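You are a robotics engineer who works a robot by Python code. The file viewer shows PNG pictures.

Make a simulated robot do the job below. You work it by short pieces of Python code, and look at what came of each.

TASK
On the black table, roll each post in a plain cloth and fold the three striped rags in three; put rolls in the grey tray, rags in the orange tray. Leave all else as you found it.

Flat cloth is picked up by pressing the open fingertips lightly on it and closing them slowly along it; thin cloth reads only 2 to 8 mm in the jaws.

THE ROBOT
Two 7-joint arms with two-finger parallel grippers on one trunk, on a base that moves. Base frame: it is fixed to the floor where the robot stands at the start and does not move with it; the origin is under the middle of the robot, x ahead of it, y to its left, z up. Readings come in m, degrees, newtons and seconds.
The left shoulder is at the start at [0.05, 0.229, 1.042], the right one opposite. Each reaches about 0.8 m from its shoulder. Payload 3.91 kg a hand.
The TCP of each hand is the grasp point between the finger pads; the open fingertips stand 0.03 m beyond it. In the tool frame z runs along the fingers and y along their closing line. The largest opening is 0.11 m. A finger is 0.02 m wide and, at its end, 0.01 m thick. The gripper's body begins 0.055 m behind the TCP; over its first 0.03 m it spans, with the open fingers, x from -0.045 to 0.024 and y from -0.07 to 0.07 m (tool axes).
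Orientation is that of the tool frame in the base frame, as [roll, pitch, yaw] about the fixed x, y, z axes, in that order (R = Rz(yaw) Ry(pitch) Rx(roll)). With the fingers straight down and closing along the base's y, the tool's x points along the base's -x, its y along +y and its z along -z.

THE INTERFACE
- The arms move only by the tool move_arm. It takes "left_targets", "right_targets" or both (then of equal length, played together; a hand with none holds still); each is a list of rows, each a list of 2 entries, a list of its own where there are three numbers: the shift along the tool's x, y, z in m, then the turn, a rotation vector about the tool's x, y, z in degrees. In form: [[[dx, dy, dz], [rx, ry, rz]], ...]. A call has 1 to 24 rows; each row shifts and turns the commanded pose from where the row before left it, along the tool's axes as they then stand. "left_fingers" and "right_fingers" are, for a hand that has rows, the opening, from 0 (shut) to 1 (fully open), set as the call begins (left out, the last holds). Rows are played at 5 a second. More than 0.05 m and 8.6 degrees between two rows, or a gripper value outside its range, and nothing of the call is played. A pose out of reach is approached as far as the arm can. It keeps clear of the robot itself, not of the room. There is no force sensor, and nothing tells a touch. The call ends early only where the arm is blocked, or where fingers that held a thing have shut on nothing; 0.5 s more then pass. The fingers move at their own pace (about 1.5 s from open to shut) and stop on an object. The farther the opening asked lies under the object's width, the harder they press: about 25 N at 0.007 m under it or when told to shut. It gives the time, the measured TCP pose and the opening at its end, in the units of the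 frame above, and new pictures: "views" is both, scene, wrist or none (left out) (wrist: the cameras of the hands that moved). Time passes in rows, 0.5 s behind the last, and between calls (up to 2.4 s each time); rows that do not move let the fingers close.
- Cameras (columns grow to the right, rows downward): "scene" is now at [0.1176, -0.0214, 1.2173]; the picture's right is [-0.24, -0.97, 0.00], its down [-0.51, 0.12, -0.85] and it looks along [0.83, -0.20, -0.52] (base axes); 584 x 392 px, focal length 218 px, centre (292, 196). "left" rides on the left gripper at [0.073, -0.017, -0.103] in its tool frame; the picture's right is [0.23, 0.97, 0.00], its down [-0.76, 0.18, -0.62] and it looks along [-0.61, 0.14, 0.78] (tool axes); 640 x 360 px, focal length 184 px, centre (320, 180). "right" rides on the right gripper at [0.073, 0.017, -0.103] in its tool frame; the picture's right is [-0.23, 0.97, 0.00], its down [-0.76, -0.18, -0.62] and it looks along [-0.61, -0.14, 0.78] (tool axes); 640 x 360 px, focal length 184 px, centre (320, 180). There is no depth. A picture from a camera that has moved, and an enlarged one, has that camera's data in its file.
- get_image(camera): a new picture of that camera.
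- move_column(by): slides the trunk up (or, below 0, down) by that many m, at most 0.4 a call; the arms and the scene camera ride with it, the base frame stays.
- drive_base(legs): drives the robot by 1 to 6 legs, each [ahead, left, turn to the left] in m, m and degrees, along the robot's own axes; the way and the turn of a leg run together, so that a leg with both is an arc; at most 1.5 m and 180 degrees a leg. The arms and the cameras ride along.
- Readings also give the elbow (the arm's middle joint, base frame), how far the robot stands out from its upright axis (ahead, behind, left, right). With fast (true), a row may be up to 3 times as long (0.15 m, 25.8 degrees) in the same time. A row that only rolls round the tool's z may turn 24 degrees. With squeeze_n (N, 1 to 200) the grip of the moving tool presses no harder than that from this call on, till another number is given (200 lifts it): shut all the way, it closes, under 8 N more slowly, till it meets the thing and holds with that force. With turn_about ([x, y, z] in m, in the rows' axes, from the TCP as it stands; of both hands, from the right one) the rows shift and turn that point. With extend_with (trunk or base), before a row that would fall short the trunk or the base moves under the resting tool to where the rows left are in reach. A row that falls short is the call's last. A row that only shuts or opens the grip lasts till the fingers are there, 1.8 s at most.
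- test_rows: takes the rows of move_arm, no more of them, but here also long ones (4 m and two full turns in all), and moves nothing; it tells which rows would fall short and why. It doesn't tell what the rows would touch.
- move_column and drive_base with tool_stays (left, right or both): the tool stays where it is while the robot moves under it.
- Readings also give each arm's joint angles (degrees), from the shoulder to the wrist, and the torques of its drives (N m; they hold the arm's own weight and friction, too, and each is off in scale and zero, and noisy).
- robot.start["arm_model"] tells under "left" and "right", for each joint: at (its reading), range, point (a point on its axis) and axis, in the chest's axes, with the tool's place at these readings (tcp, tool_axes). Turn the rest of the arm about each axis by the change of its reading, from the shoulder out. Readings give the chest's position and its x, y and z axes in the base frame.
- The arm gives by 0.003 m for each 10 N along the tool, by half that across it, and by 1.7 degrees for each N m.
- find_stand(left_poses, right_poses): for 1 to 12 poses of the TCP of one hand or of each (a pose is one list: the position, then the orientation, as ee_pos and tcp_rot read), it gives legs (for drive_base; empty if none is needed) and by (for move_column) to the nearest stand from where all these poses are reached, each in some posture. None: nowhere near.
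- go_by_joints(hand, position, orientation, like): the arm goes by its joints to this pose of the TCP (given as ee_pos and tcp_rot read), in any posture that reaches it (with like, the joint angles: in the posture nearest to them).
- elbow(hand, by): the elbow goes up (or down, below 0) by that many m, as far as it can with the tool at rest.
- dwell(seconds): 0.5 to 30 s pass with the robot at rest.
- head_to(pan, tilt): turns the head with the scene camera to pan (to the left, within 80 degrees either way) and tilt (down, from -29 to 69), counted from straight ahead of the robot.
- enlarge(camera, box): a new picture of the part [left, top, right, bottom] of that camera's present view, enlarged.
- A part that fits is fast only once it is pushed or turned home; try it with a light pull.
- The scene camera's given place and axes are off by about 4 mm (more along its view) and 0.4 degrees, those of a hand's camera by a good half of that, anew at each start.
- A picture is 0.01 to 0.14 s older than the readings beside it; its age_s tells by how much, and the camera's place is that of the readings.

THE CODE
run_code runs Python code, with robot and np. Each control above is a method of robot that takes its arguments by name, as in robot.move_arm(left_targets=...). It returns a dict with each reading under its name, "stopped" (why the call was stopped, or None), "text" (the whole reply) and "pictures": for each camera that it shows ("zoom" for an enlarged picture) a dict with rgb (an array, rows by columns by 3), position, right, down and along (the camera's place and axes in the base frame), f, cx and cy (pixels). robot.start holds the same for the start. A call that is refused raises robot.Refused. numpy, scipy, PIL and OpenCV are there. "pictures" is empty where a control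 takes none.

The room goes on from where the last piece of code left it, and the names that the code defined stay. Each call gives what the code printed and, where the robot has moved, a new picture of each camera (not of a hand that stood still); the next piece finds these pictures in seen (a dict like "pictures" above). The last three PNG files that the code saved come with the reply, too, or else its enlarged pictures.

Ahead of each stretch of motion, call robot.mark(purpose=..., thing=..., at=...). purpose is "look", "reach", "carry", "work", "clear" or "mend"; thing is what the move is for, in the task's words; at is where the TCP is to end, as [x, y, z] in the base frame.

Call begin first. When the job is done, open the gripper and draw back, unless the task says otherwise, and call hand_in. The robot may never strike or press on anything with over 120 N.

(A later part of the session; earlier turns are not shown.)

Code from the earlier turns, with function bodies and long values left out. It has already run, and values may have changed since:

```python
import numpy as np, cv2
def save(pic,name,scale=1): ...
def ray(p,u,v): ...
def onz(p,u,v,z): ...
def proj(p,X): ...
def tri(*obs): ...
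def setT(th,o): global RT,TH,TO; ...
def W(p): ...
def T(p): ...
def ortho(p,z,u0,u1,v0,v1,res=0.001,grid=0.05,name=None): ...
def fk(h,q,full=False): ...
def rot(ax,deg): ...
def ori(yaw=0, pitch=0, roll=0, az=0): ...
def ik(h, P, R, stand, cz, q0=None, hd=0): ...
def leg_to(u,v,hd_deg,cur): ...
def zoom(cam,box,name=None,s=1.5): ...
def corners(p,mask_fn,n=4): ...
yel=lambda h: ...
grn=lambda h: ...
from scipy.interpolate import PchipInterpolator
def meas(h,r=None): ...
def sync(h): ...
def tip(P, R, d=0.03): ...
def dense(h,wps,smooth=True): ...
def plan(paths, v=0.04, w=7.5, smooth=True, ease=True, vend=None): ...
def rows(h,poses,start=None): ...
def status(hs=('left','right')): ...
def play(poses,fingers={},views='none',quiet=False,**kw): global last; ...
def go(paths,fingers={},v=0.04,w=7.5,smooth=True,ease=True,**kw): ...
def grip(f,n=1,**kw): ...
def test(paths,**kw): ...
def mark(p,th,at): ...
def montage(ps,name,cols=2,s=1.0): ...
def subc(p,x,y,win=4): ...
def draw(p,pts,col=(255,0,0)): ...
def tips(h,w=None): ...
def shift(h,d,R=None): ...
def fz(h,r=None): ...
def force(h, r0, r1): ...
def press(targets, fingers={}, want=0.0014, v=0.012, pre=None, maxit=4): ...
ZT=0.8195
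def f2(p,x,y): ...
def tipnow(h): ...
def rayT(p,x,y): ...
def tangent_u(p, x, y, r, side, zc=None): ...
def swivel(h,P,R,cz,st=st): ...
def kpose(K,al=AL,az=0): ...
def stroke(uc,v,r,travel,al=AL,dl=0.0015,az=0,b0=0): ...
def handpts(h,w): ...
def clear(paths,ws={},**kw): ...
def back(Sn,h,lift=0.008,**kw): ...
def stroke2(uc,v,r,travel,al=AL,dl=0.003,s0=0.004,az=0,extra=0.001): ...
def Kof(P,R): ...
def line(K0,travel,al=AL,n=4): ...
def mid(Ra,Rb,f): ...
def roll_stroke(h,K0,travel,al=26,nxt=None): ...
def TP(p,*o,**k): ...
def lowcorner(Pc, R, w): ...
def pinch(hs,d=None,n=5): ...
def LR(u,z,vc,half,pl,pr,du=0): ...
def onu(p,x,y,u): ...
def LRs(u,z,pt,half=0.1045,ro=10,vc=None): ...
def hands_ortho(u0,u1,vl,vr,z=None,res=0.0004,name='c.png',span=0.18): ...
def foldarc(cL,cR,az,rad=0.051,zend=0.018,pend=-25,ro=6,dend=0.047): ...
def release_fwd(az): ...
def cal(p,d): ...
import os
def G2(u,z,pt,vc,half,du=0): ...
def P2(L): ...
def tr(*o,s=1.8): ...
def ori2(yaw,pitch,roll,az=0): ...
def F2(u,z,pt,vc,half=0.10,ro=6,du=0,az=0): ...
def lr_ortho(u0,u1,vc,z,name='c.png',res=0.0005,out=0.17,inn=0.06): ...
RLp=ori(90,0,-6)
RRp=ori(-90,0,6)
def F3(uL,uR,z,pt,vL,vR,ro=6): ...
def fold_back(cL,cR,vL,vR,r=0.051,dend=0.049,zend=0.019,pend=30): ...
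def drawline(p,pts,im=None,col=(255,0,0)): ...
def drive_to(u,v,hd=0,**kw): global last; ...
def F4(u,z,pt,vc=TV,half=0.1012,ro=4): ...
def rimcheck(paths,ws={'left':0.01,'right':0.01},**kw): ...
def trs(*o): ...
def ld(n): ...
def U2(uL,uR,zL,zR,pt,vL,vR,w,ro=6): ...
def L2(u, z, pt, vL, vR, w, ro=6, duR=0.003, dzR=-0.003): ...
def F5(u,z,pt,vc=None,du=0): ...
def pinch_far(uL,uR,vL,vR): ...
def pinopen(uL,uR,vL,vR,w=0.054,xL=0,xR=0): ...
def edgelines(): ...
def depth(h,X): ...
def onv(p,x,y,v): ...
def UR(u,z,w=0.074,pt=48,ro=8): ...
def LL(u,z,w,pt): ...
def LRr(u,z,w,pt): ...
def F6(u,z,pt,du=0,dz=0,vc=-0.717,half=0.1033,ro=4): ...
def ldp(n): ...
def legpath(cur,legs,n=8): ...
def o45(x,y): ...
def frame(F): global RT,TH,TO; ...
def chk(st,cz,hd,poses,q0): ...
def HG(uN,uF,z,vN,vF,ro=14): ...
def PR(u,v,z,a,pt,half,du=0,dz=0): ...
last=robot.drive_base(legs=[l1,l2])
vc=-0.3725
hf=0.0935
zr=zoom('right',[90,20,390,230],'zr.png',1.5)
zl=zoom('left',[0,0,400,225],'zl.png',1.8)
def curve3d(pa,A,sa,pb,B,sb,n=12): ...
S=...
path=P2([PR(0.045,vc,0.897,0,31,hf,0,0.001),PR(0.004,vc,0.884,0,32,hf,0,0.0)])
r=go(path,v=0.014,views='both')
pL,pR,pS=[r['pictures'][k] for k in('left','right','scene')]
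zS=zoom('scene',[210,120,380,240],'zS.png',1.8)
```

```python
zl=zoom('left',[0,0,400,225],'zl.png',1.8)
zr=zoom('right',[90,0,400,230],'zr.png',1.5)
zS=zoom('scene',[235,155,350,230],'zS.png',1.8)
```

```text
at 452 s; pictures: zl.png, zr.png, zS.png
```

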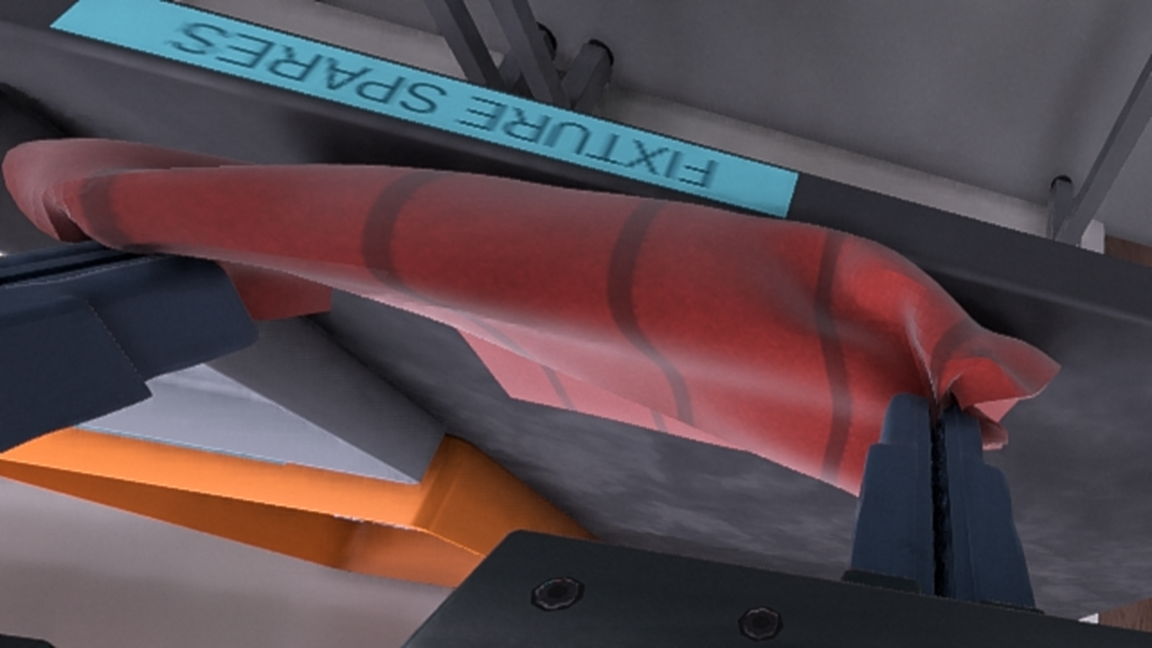

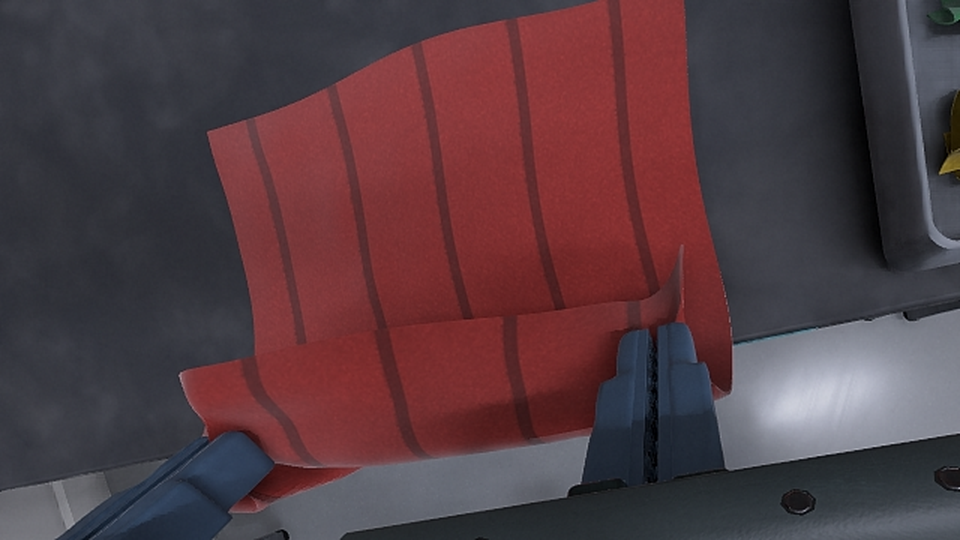

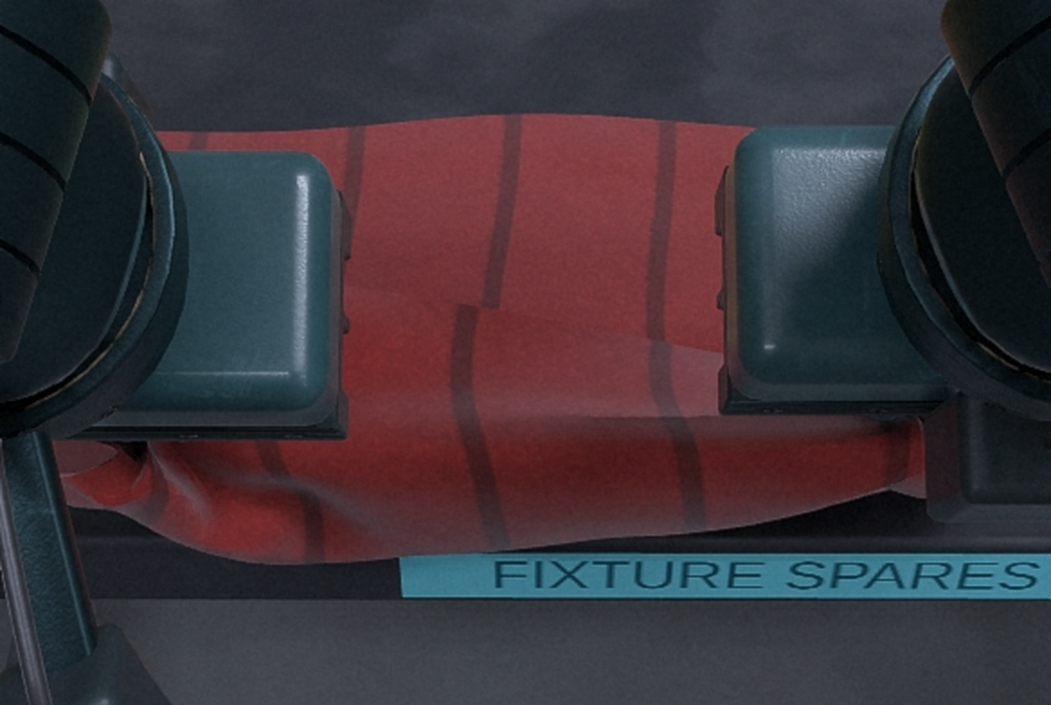

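```python
print('E1 s3',trs((zr,379,330,1.5),(zS,466,306,1.8),(zl,685,422,1.8)))
print('E1 s2',trs((zr,249,360,1.5),(zl,832,477,1.8)))
print('E1 s4',trs((zr,510,317,1.5),(zS,657,342,1.8)))
print('E1 R corner',trs((zr,682,245,1.5),(zl,330,313,1.8)))
print('E2 s3',trs((zr,417,45,1.5),(zS,513,114,1.8)))
print('E2 s4',trs((zr,513,19,1.5),(zS,667,122,1.8)))
print('E2 s2',trs((zr,333,86,1.5),(zS,356,127,1.8)))
print('E2 s1',trs((zr,251,120,1.5),(zS,200,133,1.8)))
o,d=ray(zl,512/1.8,398/1.8); print('E2 R corner',T(o+d*(ZT+0.002-o[2])/d[2]))
for k,(A,B) in {3:([(650,203),(628,245),(622,290),(635,335),(668,378),(685,422)],[(466,306),(461,360),(465,420),(482,480),(496,550)]),
   4:([(420,172),(388,205),(375,245),(388,280),(415,298)],[(657,342),(660,385),(678,425),(690,490),(696,533)])}.items():
    c=curve3d(zl,A,1.8,zS,B,1.8,n=10); print(k); print(np.round(c,3)); print('len',np.linalg.norm(np.diff(c[:,:3],axis=0),axis=1).sum())
for k,(A,B) in {3:([(417,45),(430,150),(445,240),(466,318)],[(513,114),(504,220),(489,307)])}.items():
    c=curve3d(zr,A,1.5,zS,B,1.8,n=8); print(k); print(np.round(c,3))
```

```text
E1 s3 (array([ 0.0391, -0.3563,  0.8765]), [0.0039, 0.003, 0.0036])
E1 s2 (array([ 0.0356, -0.3038,  0.8851]), [0.0035, 0.0035])
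E1 s4 (array([ 0.0313, -0.4094,  0.8725]), [0.002, 0.002])
E1 R corner (array([ 0.0486, -0.4777,  0.8568]), [0.0042, 0.0042])
E2 s3 (array([ 0.1766, -0.3716,  0.8233]), [0.0041, 0.0041])
E2 s4 (array([ 0.1705, -0.4216,  0.8262]), [0.0034, 0.0034])
E2 s2 (array([ 0.1753, -0.3198,  0.8185]), [0.0042, 0.0042])
E2 s1 (array([ 0.1729, -0.2686,  0.8179]), [0.0042, 0.0042])
E2 R corner [ 0.1692 -0.4885  0.8215]
3
[[-0.002 -0.366  0.832  0.161]
 [-0.006 -0.365  0.844  0.182]
 [-0.007 -0.364  0.854  0.13 ]
 [-0.006 -0.363  0.862  0.262]
 [-0.004 -0.361  0.868  0.051]
 [ 0.001 -0.359  0.872  0.243]
 [ 0.01  -0.358  0.872  0.131]
 [ 0.023 -0.357  0.87   0.211]
 [ 0.037 -0.357  0.87   0.036]
 [ 0.049 -0.356  0.873  5.978]]
len 0.09236641166677775
4
[[-0.006 -0.417  0.844  0.087]
 [-0.009 -0.417  0.851  0.216]
 [-0.01  -0.416  0.857  0.211]
 [-0.011 -0.415  0.862  0.178]
 [-0.011 -0.414  0.867  0.226]
 [-0.01  -0.413  0.872  0.151]
 [-0.008 -0.413  0.875  0.201]
 [-0.005 -0.412  0.877  0.16 ]
 [-0.002 -0.412  0.877  0.297]
 [ 0.003 -0.411  0.876  0.048]]
len 0.04375541156705757
3
[[ 0.18  -0.369  0.813  0.178]
 [ 0.16  -0.369  0.816  0.144]
 [ 0.141 -0.367  0.818  0.087]
 [ 0.122 -0.366  0.819  0.169]
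 [ 0.104 -0.363  0.818  0.173]
 [ 0.081 -0.368  0.827 14.469]
 [ 0.059 -0.375  0.84  34.755]
 [ 0.038 -0.382  0.852 55.961]]
at 452 s; pictures: none, as the robot has not moved
```

```python
mark('work','red striped rag',[0.017,-0.279,0.865])
path=P2([PR(-0.0065,vc,0.884,0,32,hf,0,0.0)])
go(path,v=0.008,quiet=True)
path=P2([PR(0.016,vc,0.872,0,32,hf,0,0.0),PR(0.040,vc,0.861,0,32,hf,0,0.0),PR(0.033,vc,0.840,0,28,hf-0.002,0.001,0.0)])
r=go(path,v=[0.013,0.012,0.008],views='both')
pL,pR,pS=[r['pictures'][k] for k in('left','right','scene')]
ortho(pR,ZT+0.002,-0.03,0.23,-0.56,-0.20,res=0.0004,grid=0.02,name='c.png')
zS=zoom('scene',[210,120,380,240],'zS.png',1.8)
```

```text
left tcp [ 0.0194 -0.2806  0.8661] err mm [-0.5  0.4 -0.4] deg [ 0.  -0.1  0.1] w 0.002 q [102, 29, -117, 118, -121, 68, -81] elb [-0.11 -0.01  1.15]
right tcp [ 0.018  -0.4643  0.8667] err mm [ 0.1 -0.3  0.2] deg [0.1 0.2 0. ] w 0.0018 q [111, 25, -126, 119, -117, 60, 103] elb [-0.11 -0.72  1.19]
t 455.2 chest z 1.1014 stopped None
at 455 s; pictures: scene, right, left, c.png, zS.png
```

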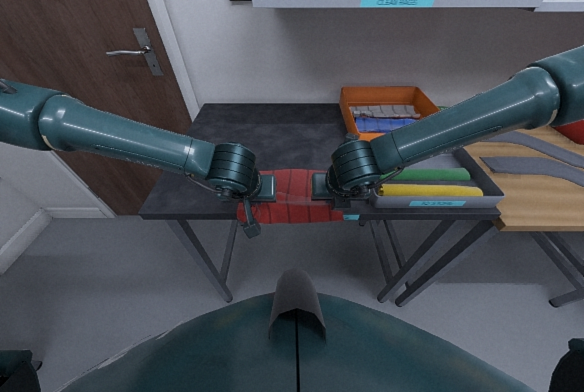

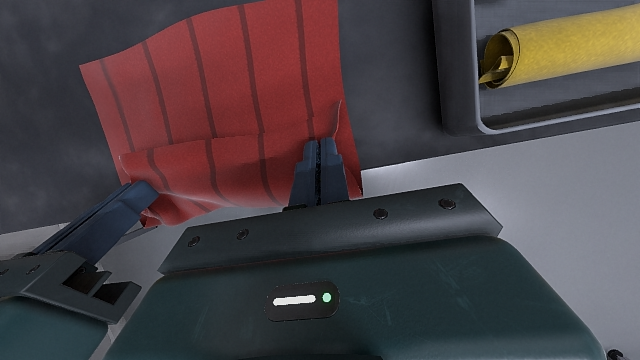

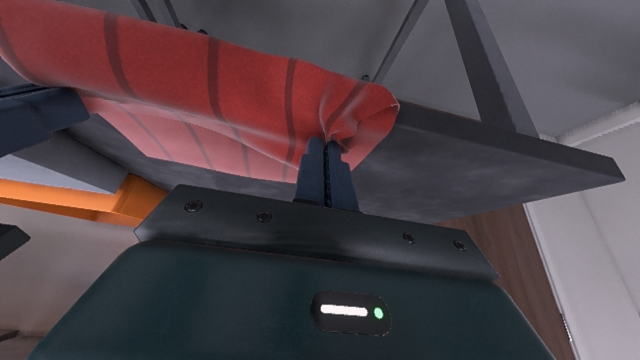

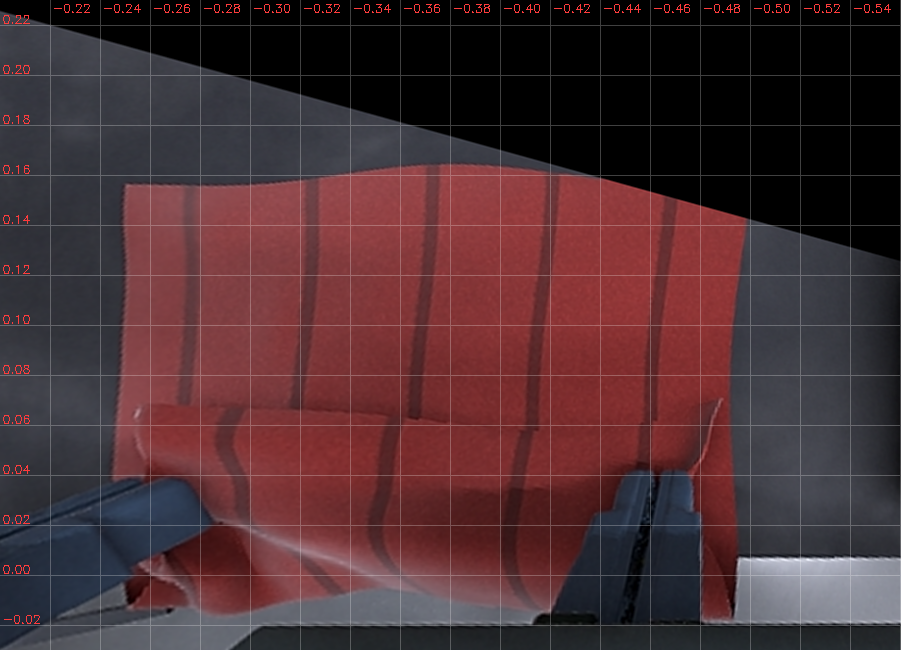

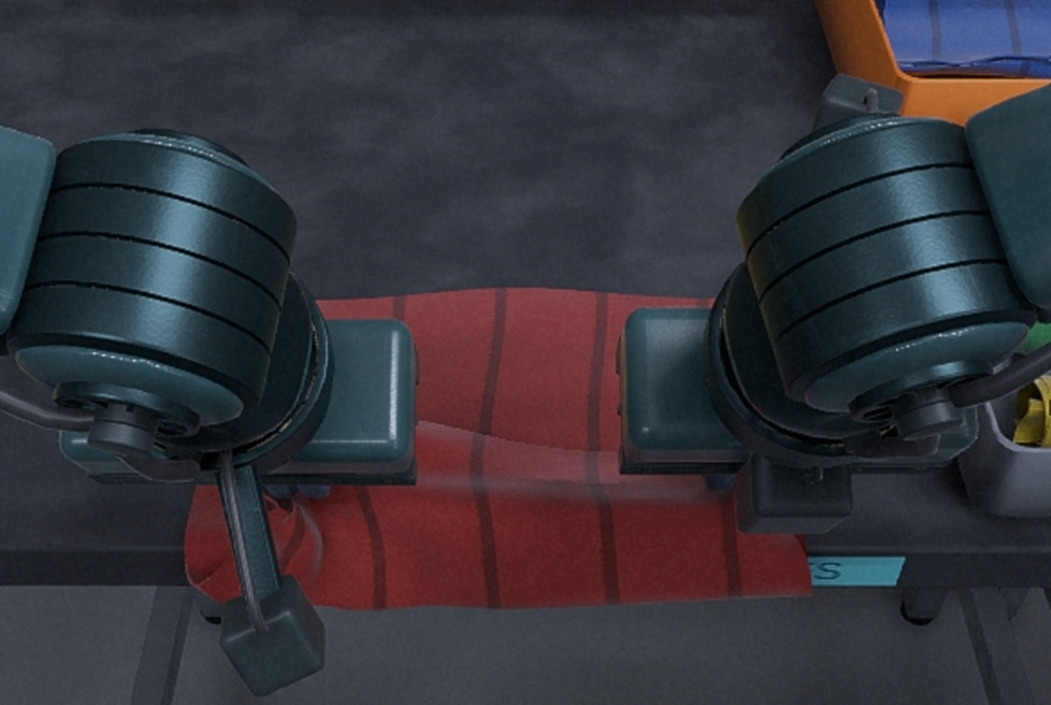

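```python
mark('work','red striped rag',[0.036,-0.282,0.854])
Rl0=ori(0,0,0);Rr0=ori(180,0,0)
a=PR(0.034,vc-0.001,0.832,0,14,hf-0.002,0.001,0.001)
press({'left':([0.036,-0.2825,0.8242],Rl0),'right':([0.034,-0.4655,0.8222],Rr0)},want=0.0012,v=0.006,pre={'left':[a[0]],'right':[a[1]]})
pL,pR,pS=[robot.get_image(camera=k)['pictures'][k] for k in('left','right','scene')]
lr_ortho(-0.04,0.19,-0.373,ZT+0.004,res=0.0004,out=0.16,inn=0.04)
```

```text
{'left': (np.float64(1.7), [-0.2, -1.1, -0.4], 0.8259), 'right': (np.float64(1.0), [-0.9, -0.2, 2.8], 0.8232)}
at 457 s; pictures: scene, right, left, c.png
```

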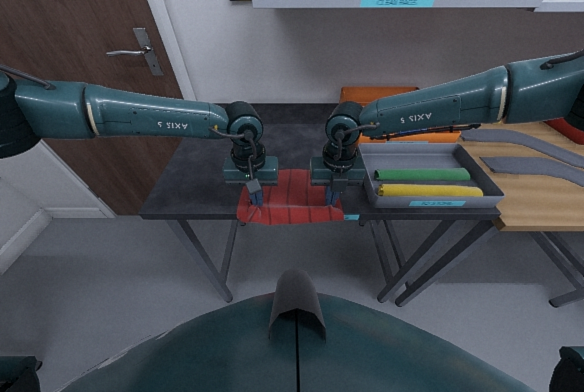

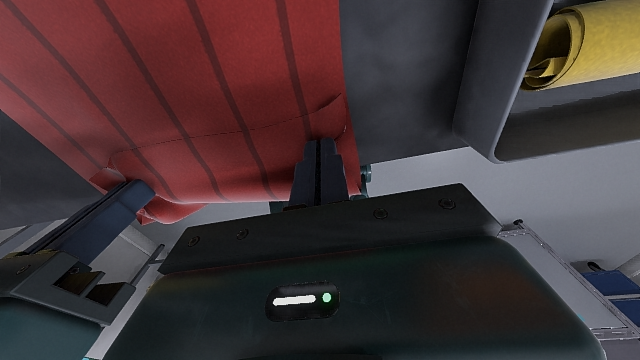

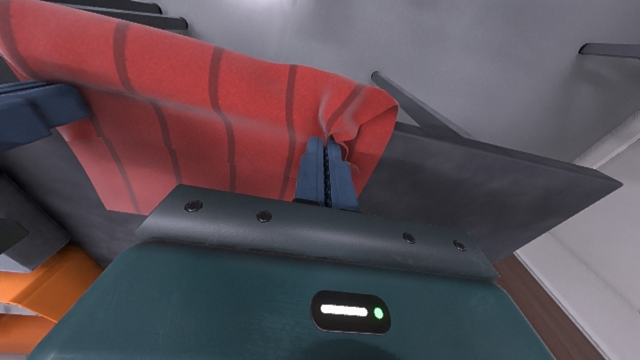

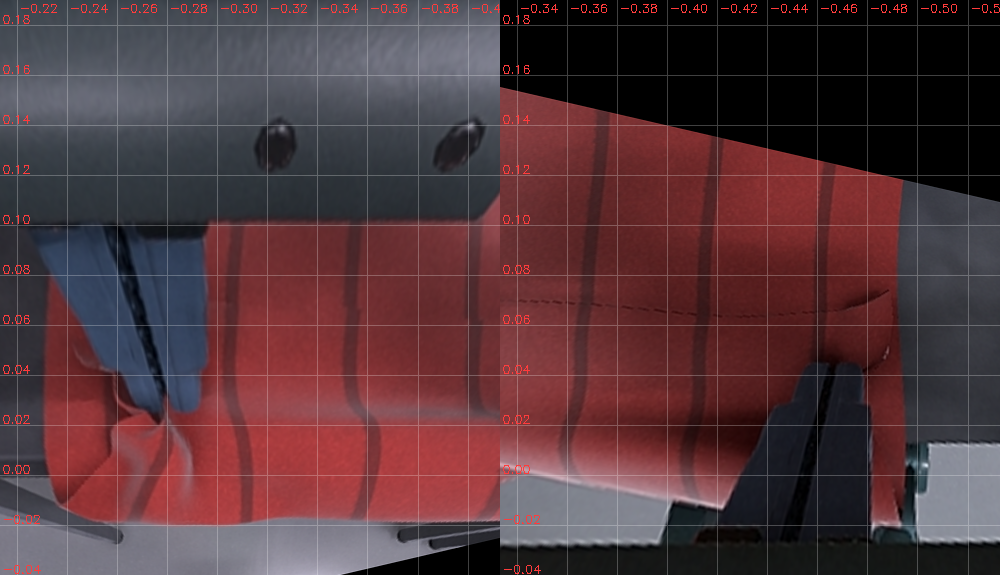

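```python
mark('clear','red striped rag',[0.036,-0.263,0.854])
r=play({'left':[shift('left',[0,s,0]) for s in(0.009,0.016,0.019)],'right':[shift('right',[0,-s,0]) for s in(0.008,0.014,0.016)]},{'left':0.047,'right':0.038},squeeze_n=200,views='both')
pL,pR,pS=[r['pictures'][k] for k in('left','right','scene')]
lr_ortho(-0.04,0.19,-0.373,ZT+0.004,res=0.0004,out=0.17,inn=0.04)
print(np.round(RLp,2),np.round(RRp,2))
```

```text
left tcp [ 0.0358 -0.2629  0.8542] err mm [-0.2  0.6 -0. ] deg [ 0.1  0.2 -0.1] w 0.047 q [98, 28, -111, 96, -84, 72, -115] elb [-0.1  -0.01  1.13]
right tcp [ 0.0337 -0.481   0.8527] err mm [-0.3  0.5  0.5] deg [0.2 0.  0.2] w 0.0377 q [104, 26, -120, 97, -79, 65, 65] elb [-0.1  -0.72  1.16]
t 457.6 chest z 1.1013 stopped None
[[-0.   -1.    0.  ]
 [-0.99  0.   -0.1 ]
 [ 0.1  -0.   -0.99]] [[-0.    1.    0.  ]
 [ 0.99  0.    0.1 ]
 [ 0.1   0.   -0.99]]
at 458 s; pictures: scene, right, left, c.png
```

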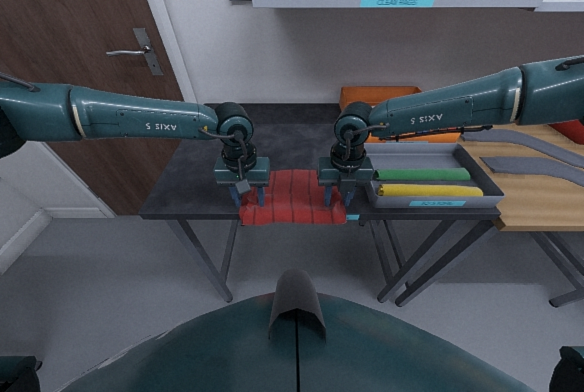

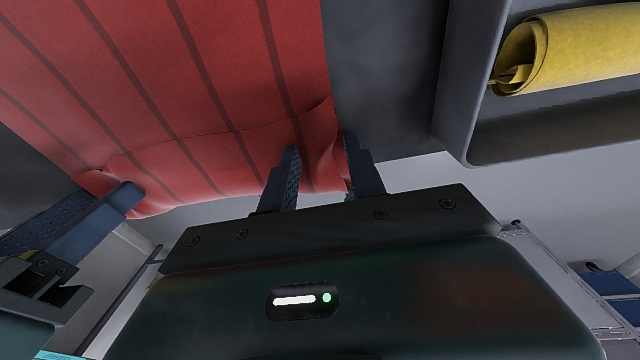

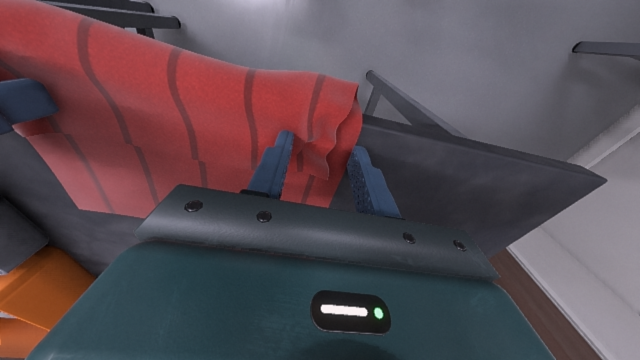

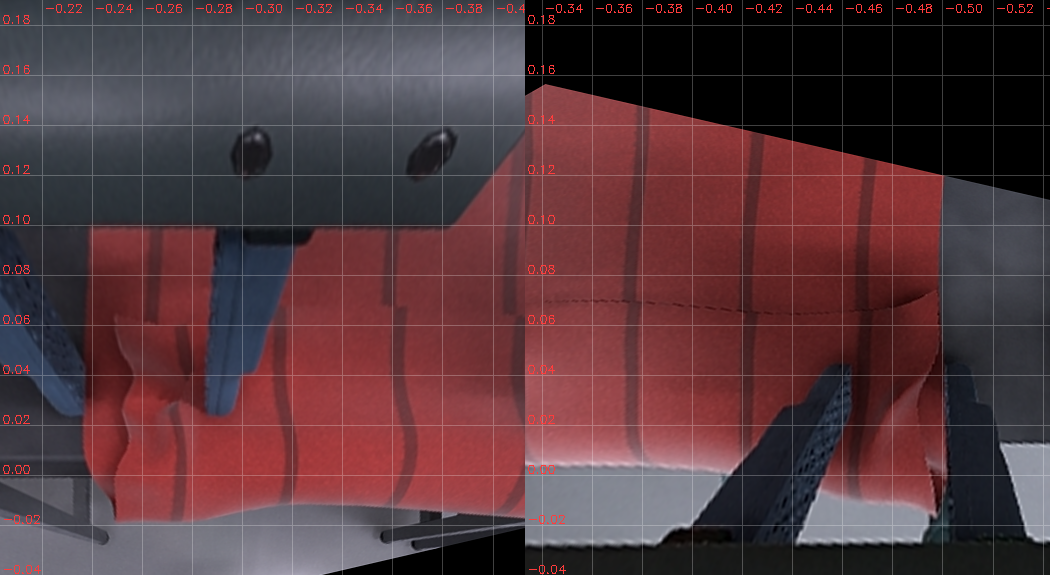

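```python
vL,vR=-0.260,-0.480
mark('reach','red striped rag',[0.132,vL,0.87])
def at(h,u,v,z,R): return (tip([u,v,z],R),R)
path={'left':[at('left',0.038,-0.262,0.842,Rl0),at('left',0.08,vL+0.003,0.858,mid(Rl0,RLp,0.45)),at('left',0.132,vL,ZT+0.022,RLp)],
      'right':[at('right',0.036,-0.481,0.841,Rr0),at('right',0.08,vR-0.003,0.858,mid(Rr0,RRp,0.45)),at('right',0.133,vR,ZT+0.022,RRp)]}
clear(path,v=0.014,w=8.2); test(path,v=0.014,w=8.2)
```

```text
left lowest tip 0.832 body 0.917 highest under shelf None max u 0.202
right lowest tip 0.831 body 0.916 highest under shelf None max u 0.203
rows 14 hand gap 0.039
14 rows: every row is in reach
at 458 s; pictures: scene
```

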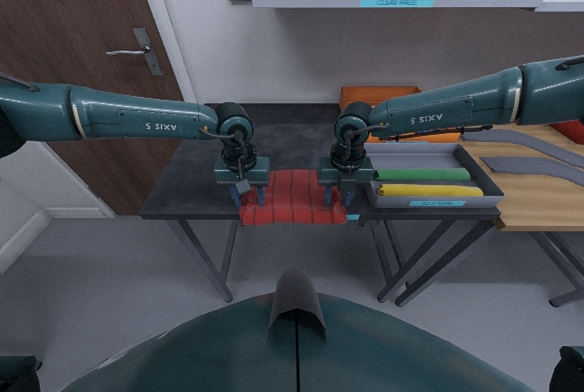

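```python
r=go(path,{'left':0.039,'right':0.039},v=0.014,w=8.2,views='both')
pL,pR,pS=[r['pictures'][k] for k in('left','right','scene')]
hands_ortho(-0.04,0.20,vL,vR,res=0.0004,span=0.2)
zS=zoom('scene',[210,120,380,240],'zS.png',1.8)
```

```text
left tcp [ 0.1321 -0.2569  0.8709] err mm [ 0.1  0.  -0.4] deg [-0.1  0.1  0.2] w 0.039 q [98, 22, -112, 70, -72, 71, -46] elb [-0.09 -0.05  1.13]
right tcp [ 0.1325 -0.4823  0.8722] err mm [-0.5  0.8  0.9] deg [ 0.   0.2 -0.1] w 0.0377 q [96, 22, -108, 69, -75, 73, -45] elb [-0.09 -0.7   1.12]
t 461.0 chest z 1.1003 stopped None
at 461 s; pictures: scene, right, left, c.png, zS.png
```

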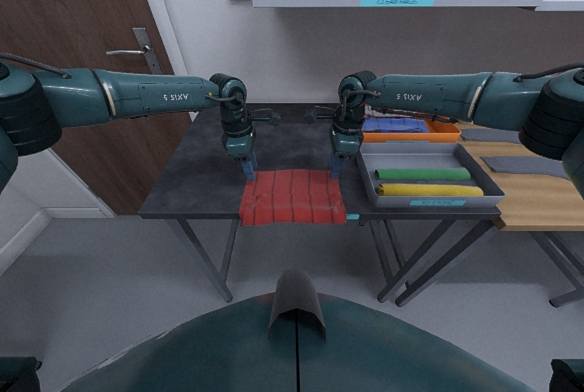

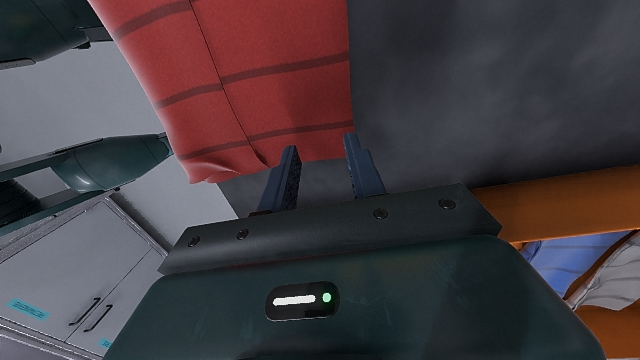

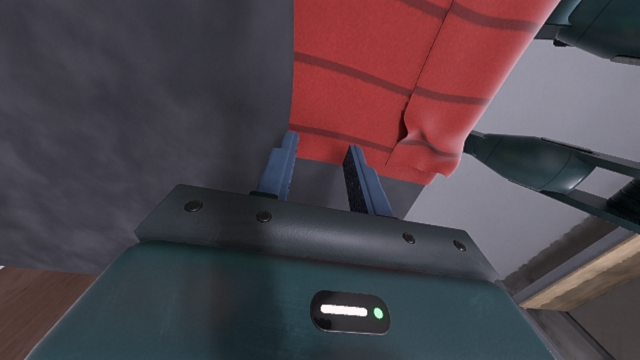

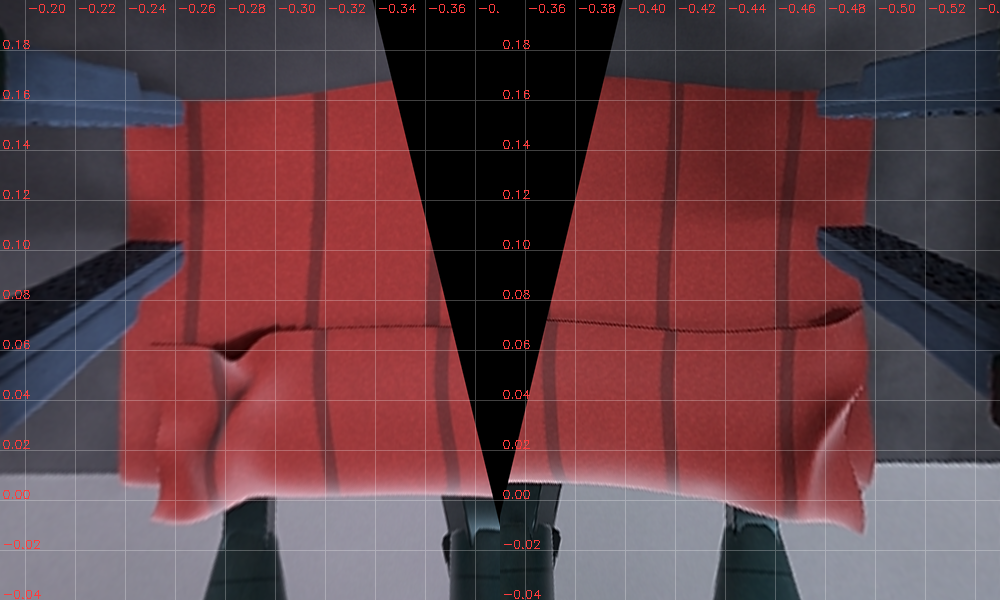

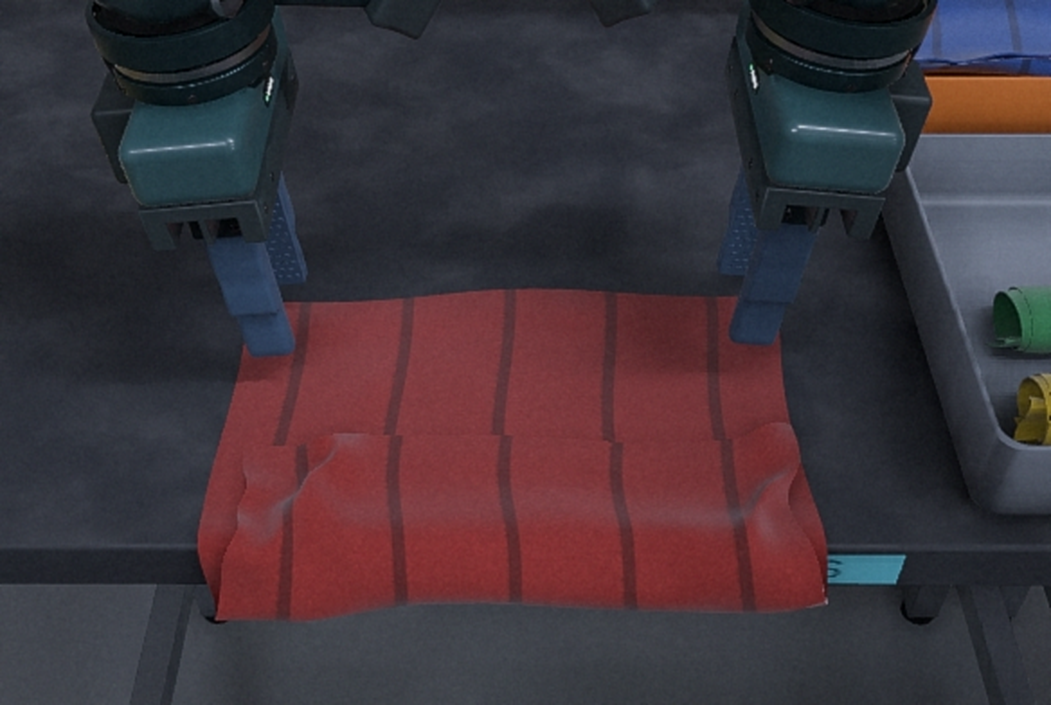

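```python
zl=zoom('left',[340,60,520,200],'zl.png',1.5)
zr=zoom('right',[130,70,310,210],'zr.png',1.5)
```

```text
at 461 s; pictures: zl.png, zr.png
```

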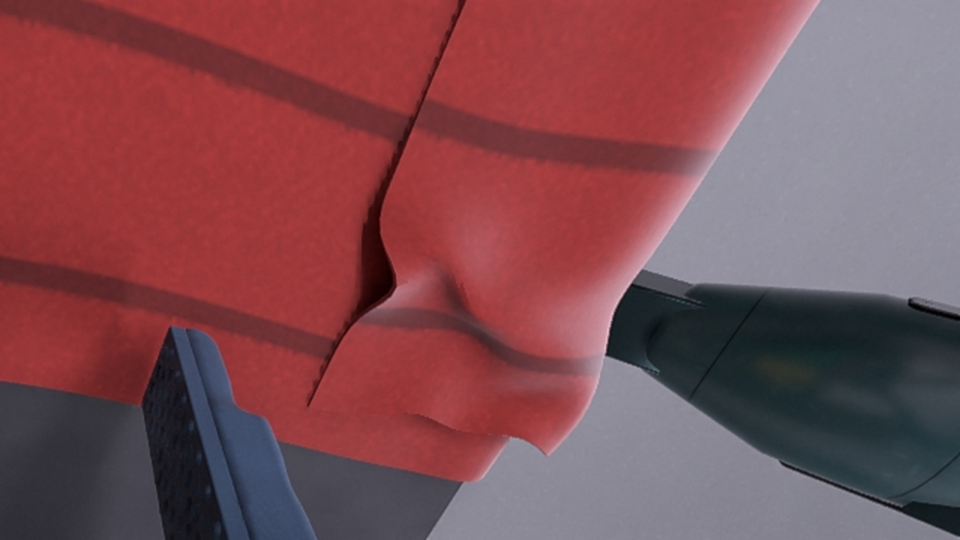

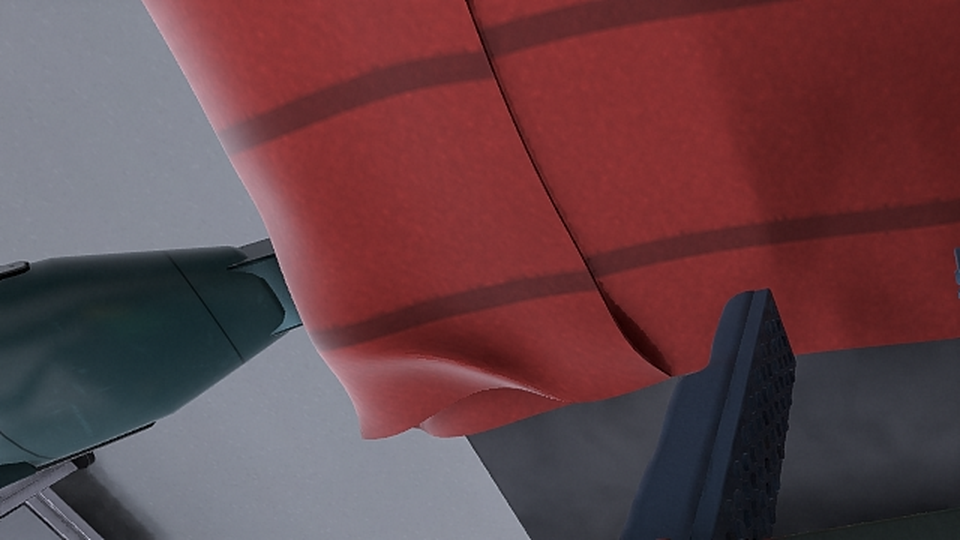

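```python
print('crease L',trs((zl,547,456,1.5),(zS,217,618,1.8)))
print('crease R',trs((zr,363,437,1.5),(zS,827,603,1.8)))
print('E1 L',trs((zl,309,405,1.5),(zS,246,446,1.8)))
print('E1 s2',trs((zl,413,121,1.5),(zS,395,436,1.8)))
print('E1 s4',trs((zr,488,58,1.5),(zS,616,443,1.8)))
print('E1 s5',trs((zr,592,273,1.5),(zS,727,441,1.8)))
ortho(pS,ZT+0.002,-0.06,0.2,-0.54,-0.2,res=0.0004,grid=0.02,name='t.png')
o=ortho(zS,ZT+0.002,-0.06,0.2,-0.54,-0.2,res=0.0004,grid=0.02,name='c.png'); os.remove('t.png')
```

```text
crease L (array([-0.019 , -0.2485,  0.8087]), [0.0034, 0.0034])
crease R (array([-0.0192, -0.5001,  0.8165]), [0.0034, 0.0034])
E1 L (array([ 0.0634, -0.2532,  0.8232]), [0.0017, 0.0017])
E1 s2 (array([ 0.0695, -0.3189,  0.8223]), [0.0025, 0.0025])
E1 s4 (array([ 0.0673, -0.4194,  0.8202]), [0.0022, 0.0022])
E1 s5 (array([ 0.068 , -0.4684,  0.8196]), [0.0037, 0.0037])
at 461 s; pictures: c.png
```

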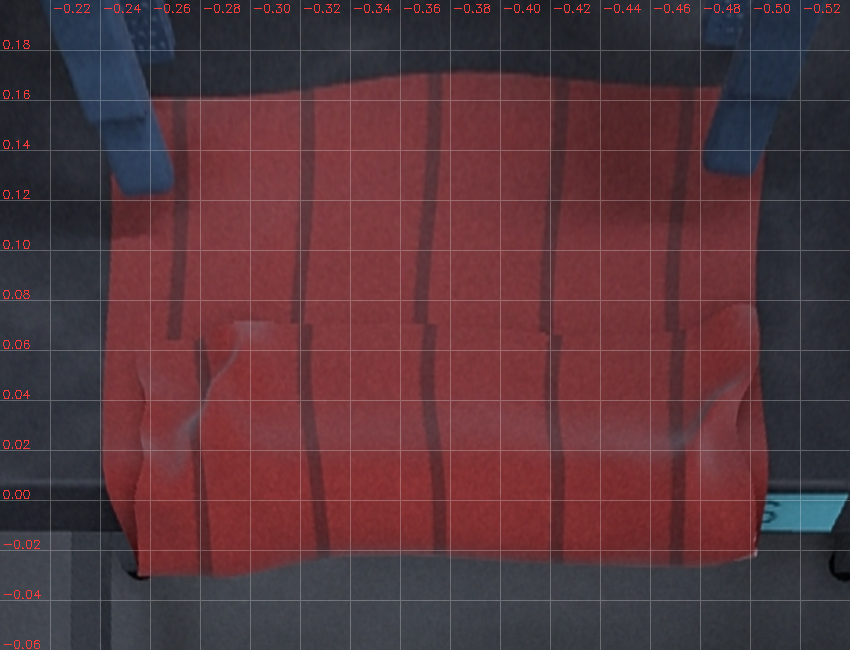

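```python
vL,vR=-0.260,-0.479
mark('reach','red striped rag',[0.116,vL,0.85])
pinch_far(0.135,0.138,vL,vR)
r=last
pL,pR,pS=[r['pictures'][k] for k in('left','right','scene')]
zl=zoom('left',[250,60,450,200],None); zr=zoom('right',[190,60,390,200],None)
montage([zl['rgb'],zr['rgb']],'c.png',cols=2)
print(tipnow('left'),tipnow('right'))
```

```text
{'left': (np.float64(2.9), [2.9, -2.4, -7.3], 0.8222), 'right': (np.float64(2.3), [2.3, 2.0, -5.2], 0.8203)}
left tcp [ 0.1159 -0.2563  0.8518] err mm [-0.1  0.6  1.7] deg [-0.  -0.1 -0.1] w 0.0027 q [98, 23, -114, 75, -73, 67, -44] elb [-0.09 -0.04  1.13]
right tcp [ 0.1182 -0.4819  0.8503] err mm [-0.8  0.3  1.5] deg [ 0.1 -0.3  0.3] w 0.0025 q [95, 23, -110, 74, -76, 69, -43] elb [-0.09 -0.71  1.12]
t 466.2 chest z 1.1005 stopped None
[ 0.116  -0.26    0.8203] [ 0.119 -0.479  0.819]
at 466 s; pictures: scene, right, left, c.png
```

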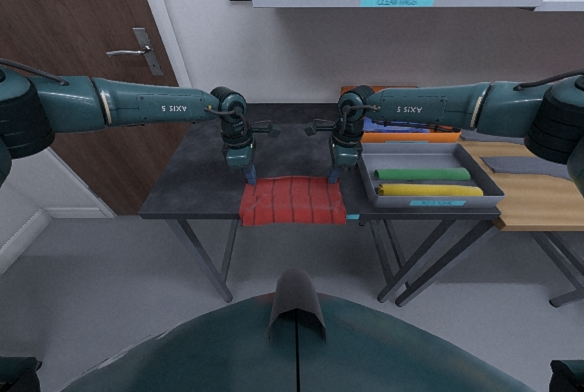

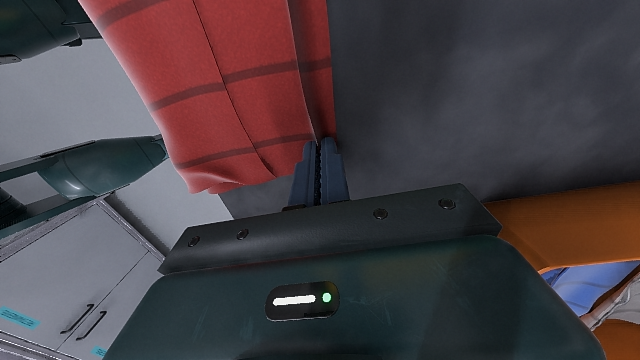

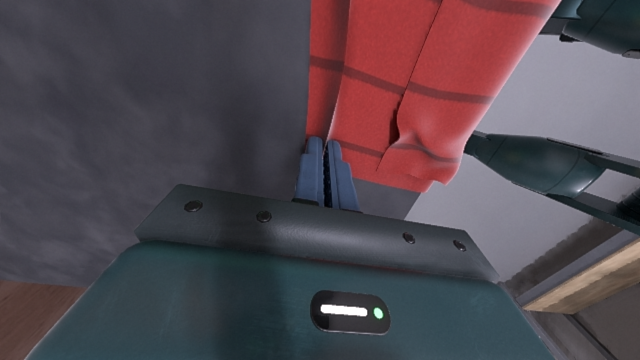

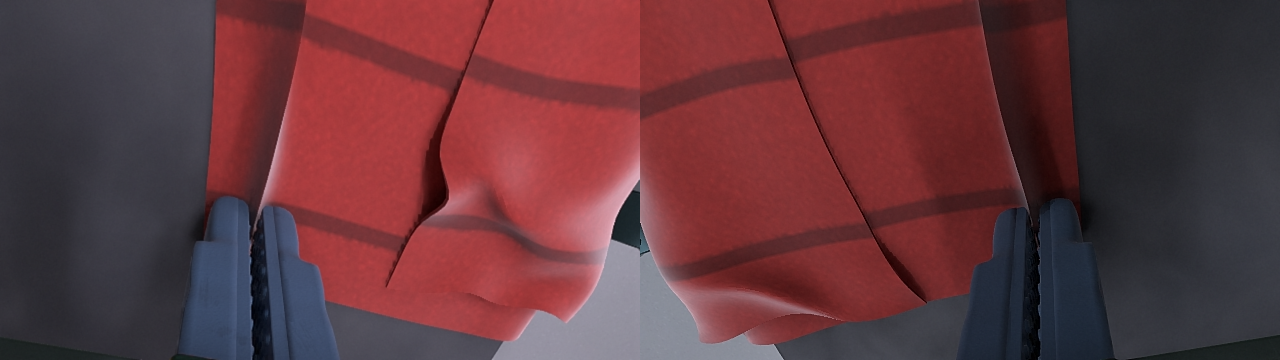

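```python
mark('work','red striped rag',[0.012,vL,0.865])
path=fold_back(0.071,0.073,vL,vR,r=0.046,dend=0.044)
r=go(path,v=0.013,views='both')
pL,pR,pS=[r['pictures'][k] for k in('left','right','scene')]
hands_ortho(-0.06,0.14,vL,vR,z=ZT+0.006,res=0.0004,span=0.2)
zS=zoom('scene',[210,140,380,250],'zS.png',1.8)
```

```text
left tcp [ 0.0117 -0.2557  0.8645] err mm [-0.4  1.2  0.2] deg [-0.3  0.2  0.1] w 0.0027 q [107, 36, -124, 124, -126, 58, 10] elb [-0.13  0.03  1.17]
right tcp [ 0.0136 -0.4825  0.8648] err mm [-0.4 -0.4  0.5] deg [0.2 0.1 0.2] w 0.0025 q [103, 37, -120, 124, -126, 60, 8] elb [-0.13 -0.77  1.15]
t 469.1 chest z 1.1005 stopped None
at 470 s; pictures: scene, right, left, c.png, zS.png
```

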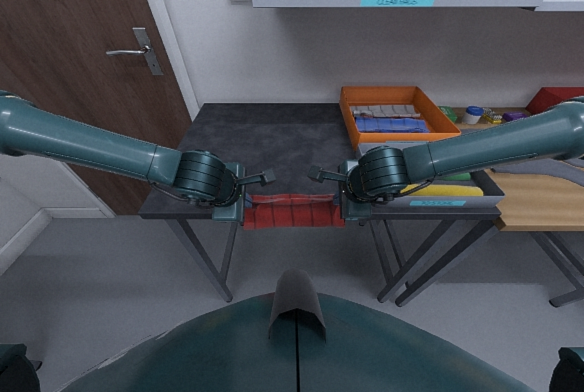

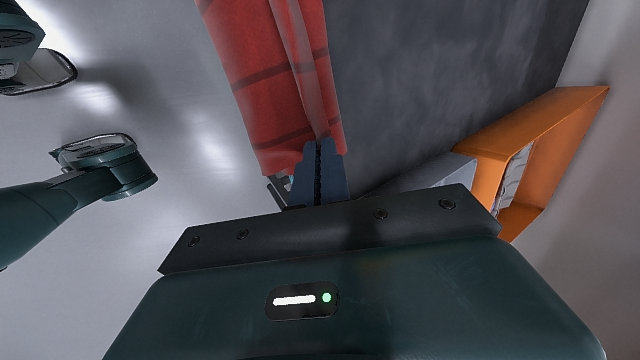

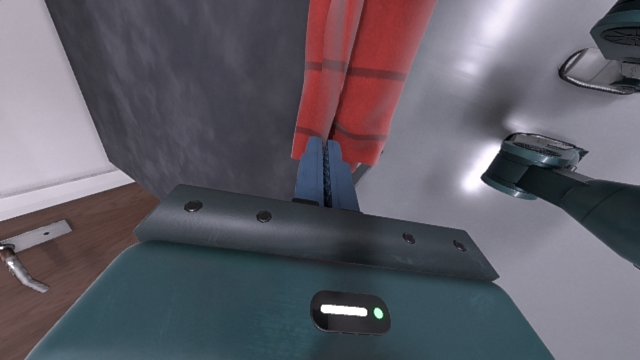

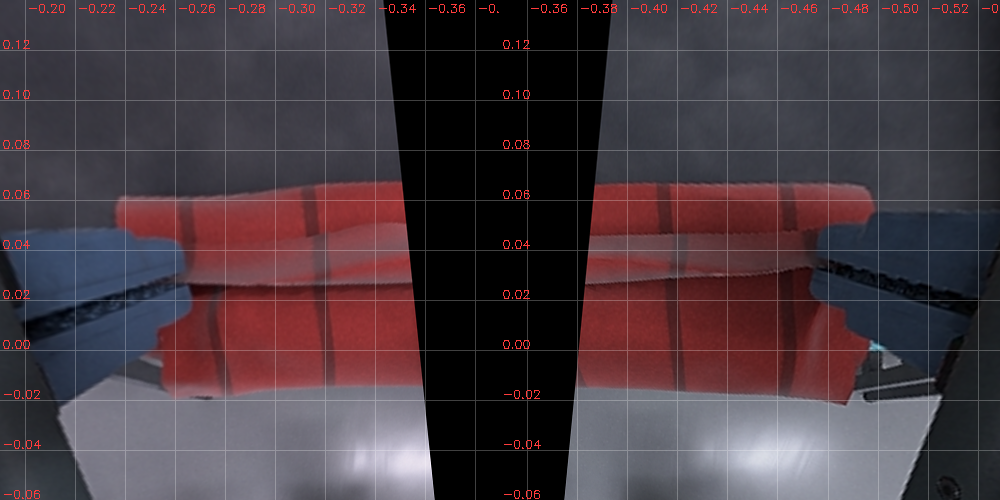

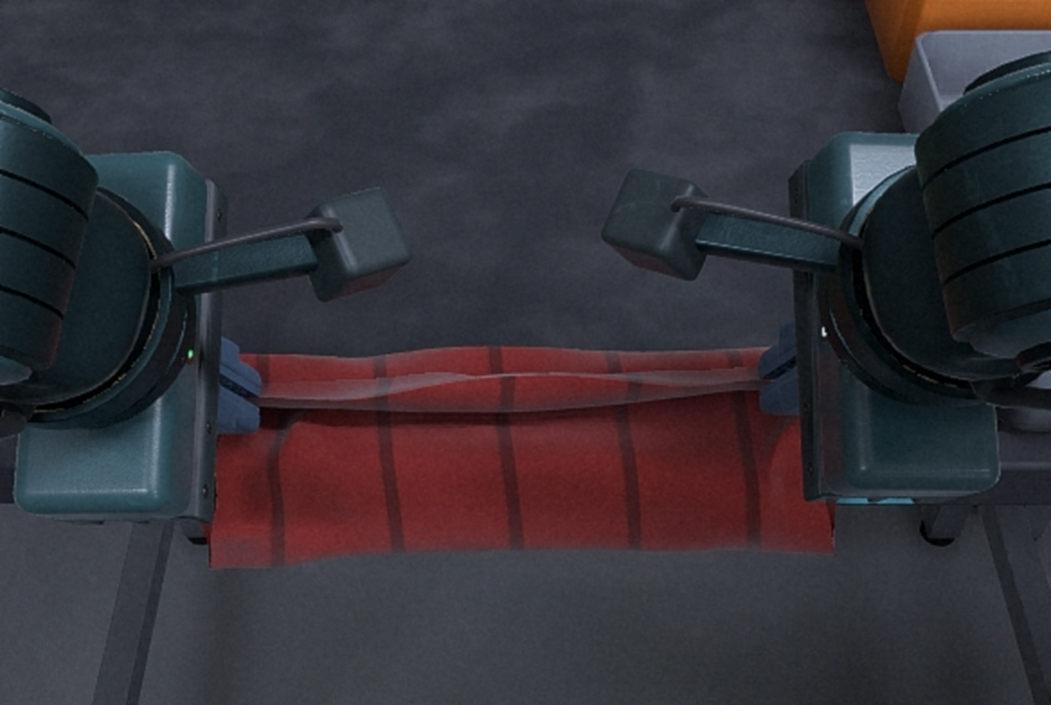

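```python
mark('clear','red striped rag',[0.024,vL,0.875])
ps=P2([F3(0.026,0.028,ZT+0.0205,26,vL,vR),F3(0.025,0.027,ZT+0.022,20,vL,vR),F3(0.025,0.027,ZT+0.024,13,vL,vR),F3(0.026,0.028,ZT+0.026,6,vL,vR)])
r=play(ps,{'left':0.05,'right':0.05},squeeze_n=200,views='both')
pL,pR,pS=[r['pictures'][k] for k in('left','right','scene')]
hands_ortho(-0.06,0.14,vL,vR,z=ZT+0.008,res=0.0004,span=0.2)
zS=zoom('scene',[210,140,380,250],'zS.png',1.8)
```

```text
left tcp [ 0.0225 -0.256   0.8749] err mm [-0.4  0.8 -0.3] deg [-0.1 -0.1  0. ] w 0.0503 q [109, 33, -120, 107, -84, 59, -21] elb [-0.12  0.01  1.18]
right tcp [ 0.0246 -0.4826  0.8761] err mm [-0.3 -0.4  0.9] deg [ 0.1 -0.1  0.2] w 0.0503 q [105, 34, -116, 106, -86, 62, -21] elb [-0.12 -0.76  1.16]
t 471.1 chest z 1.1007 stopped None
at 471 s; pictures: scene, right, left, c.png, zS.png
```

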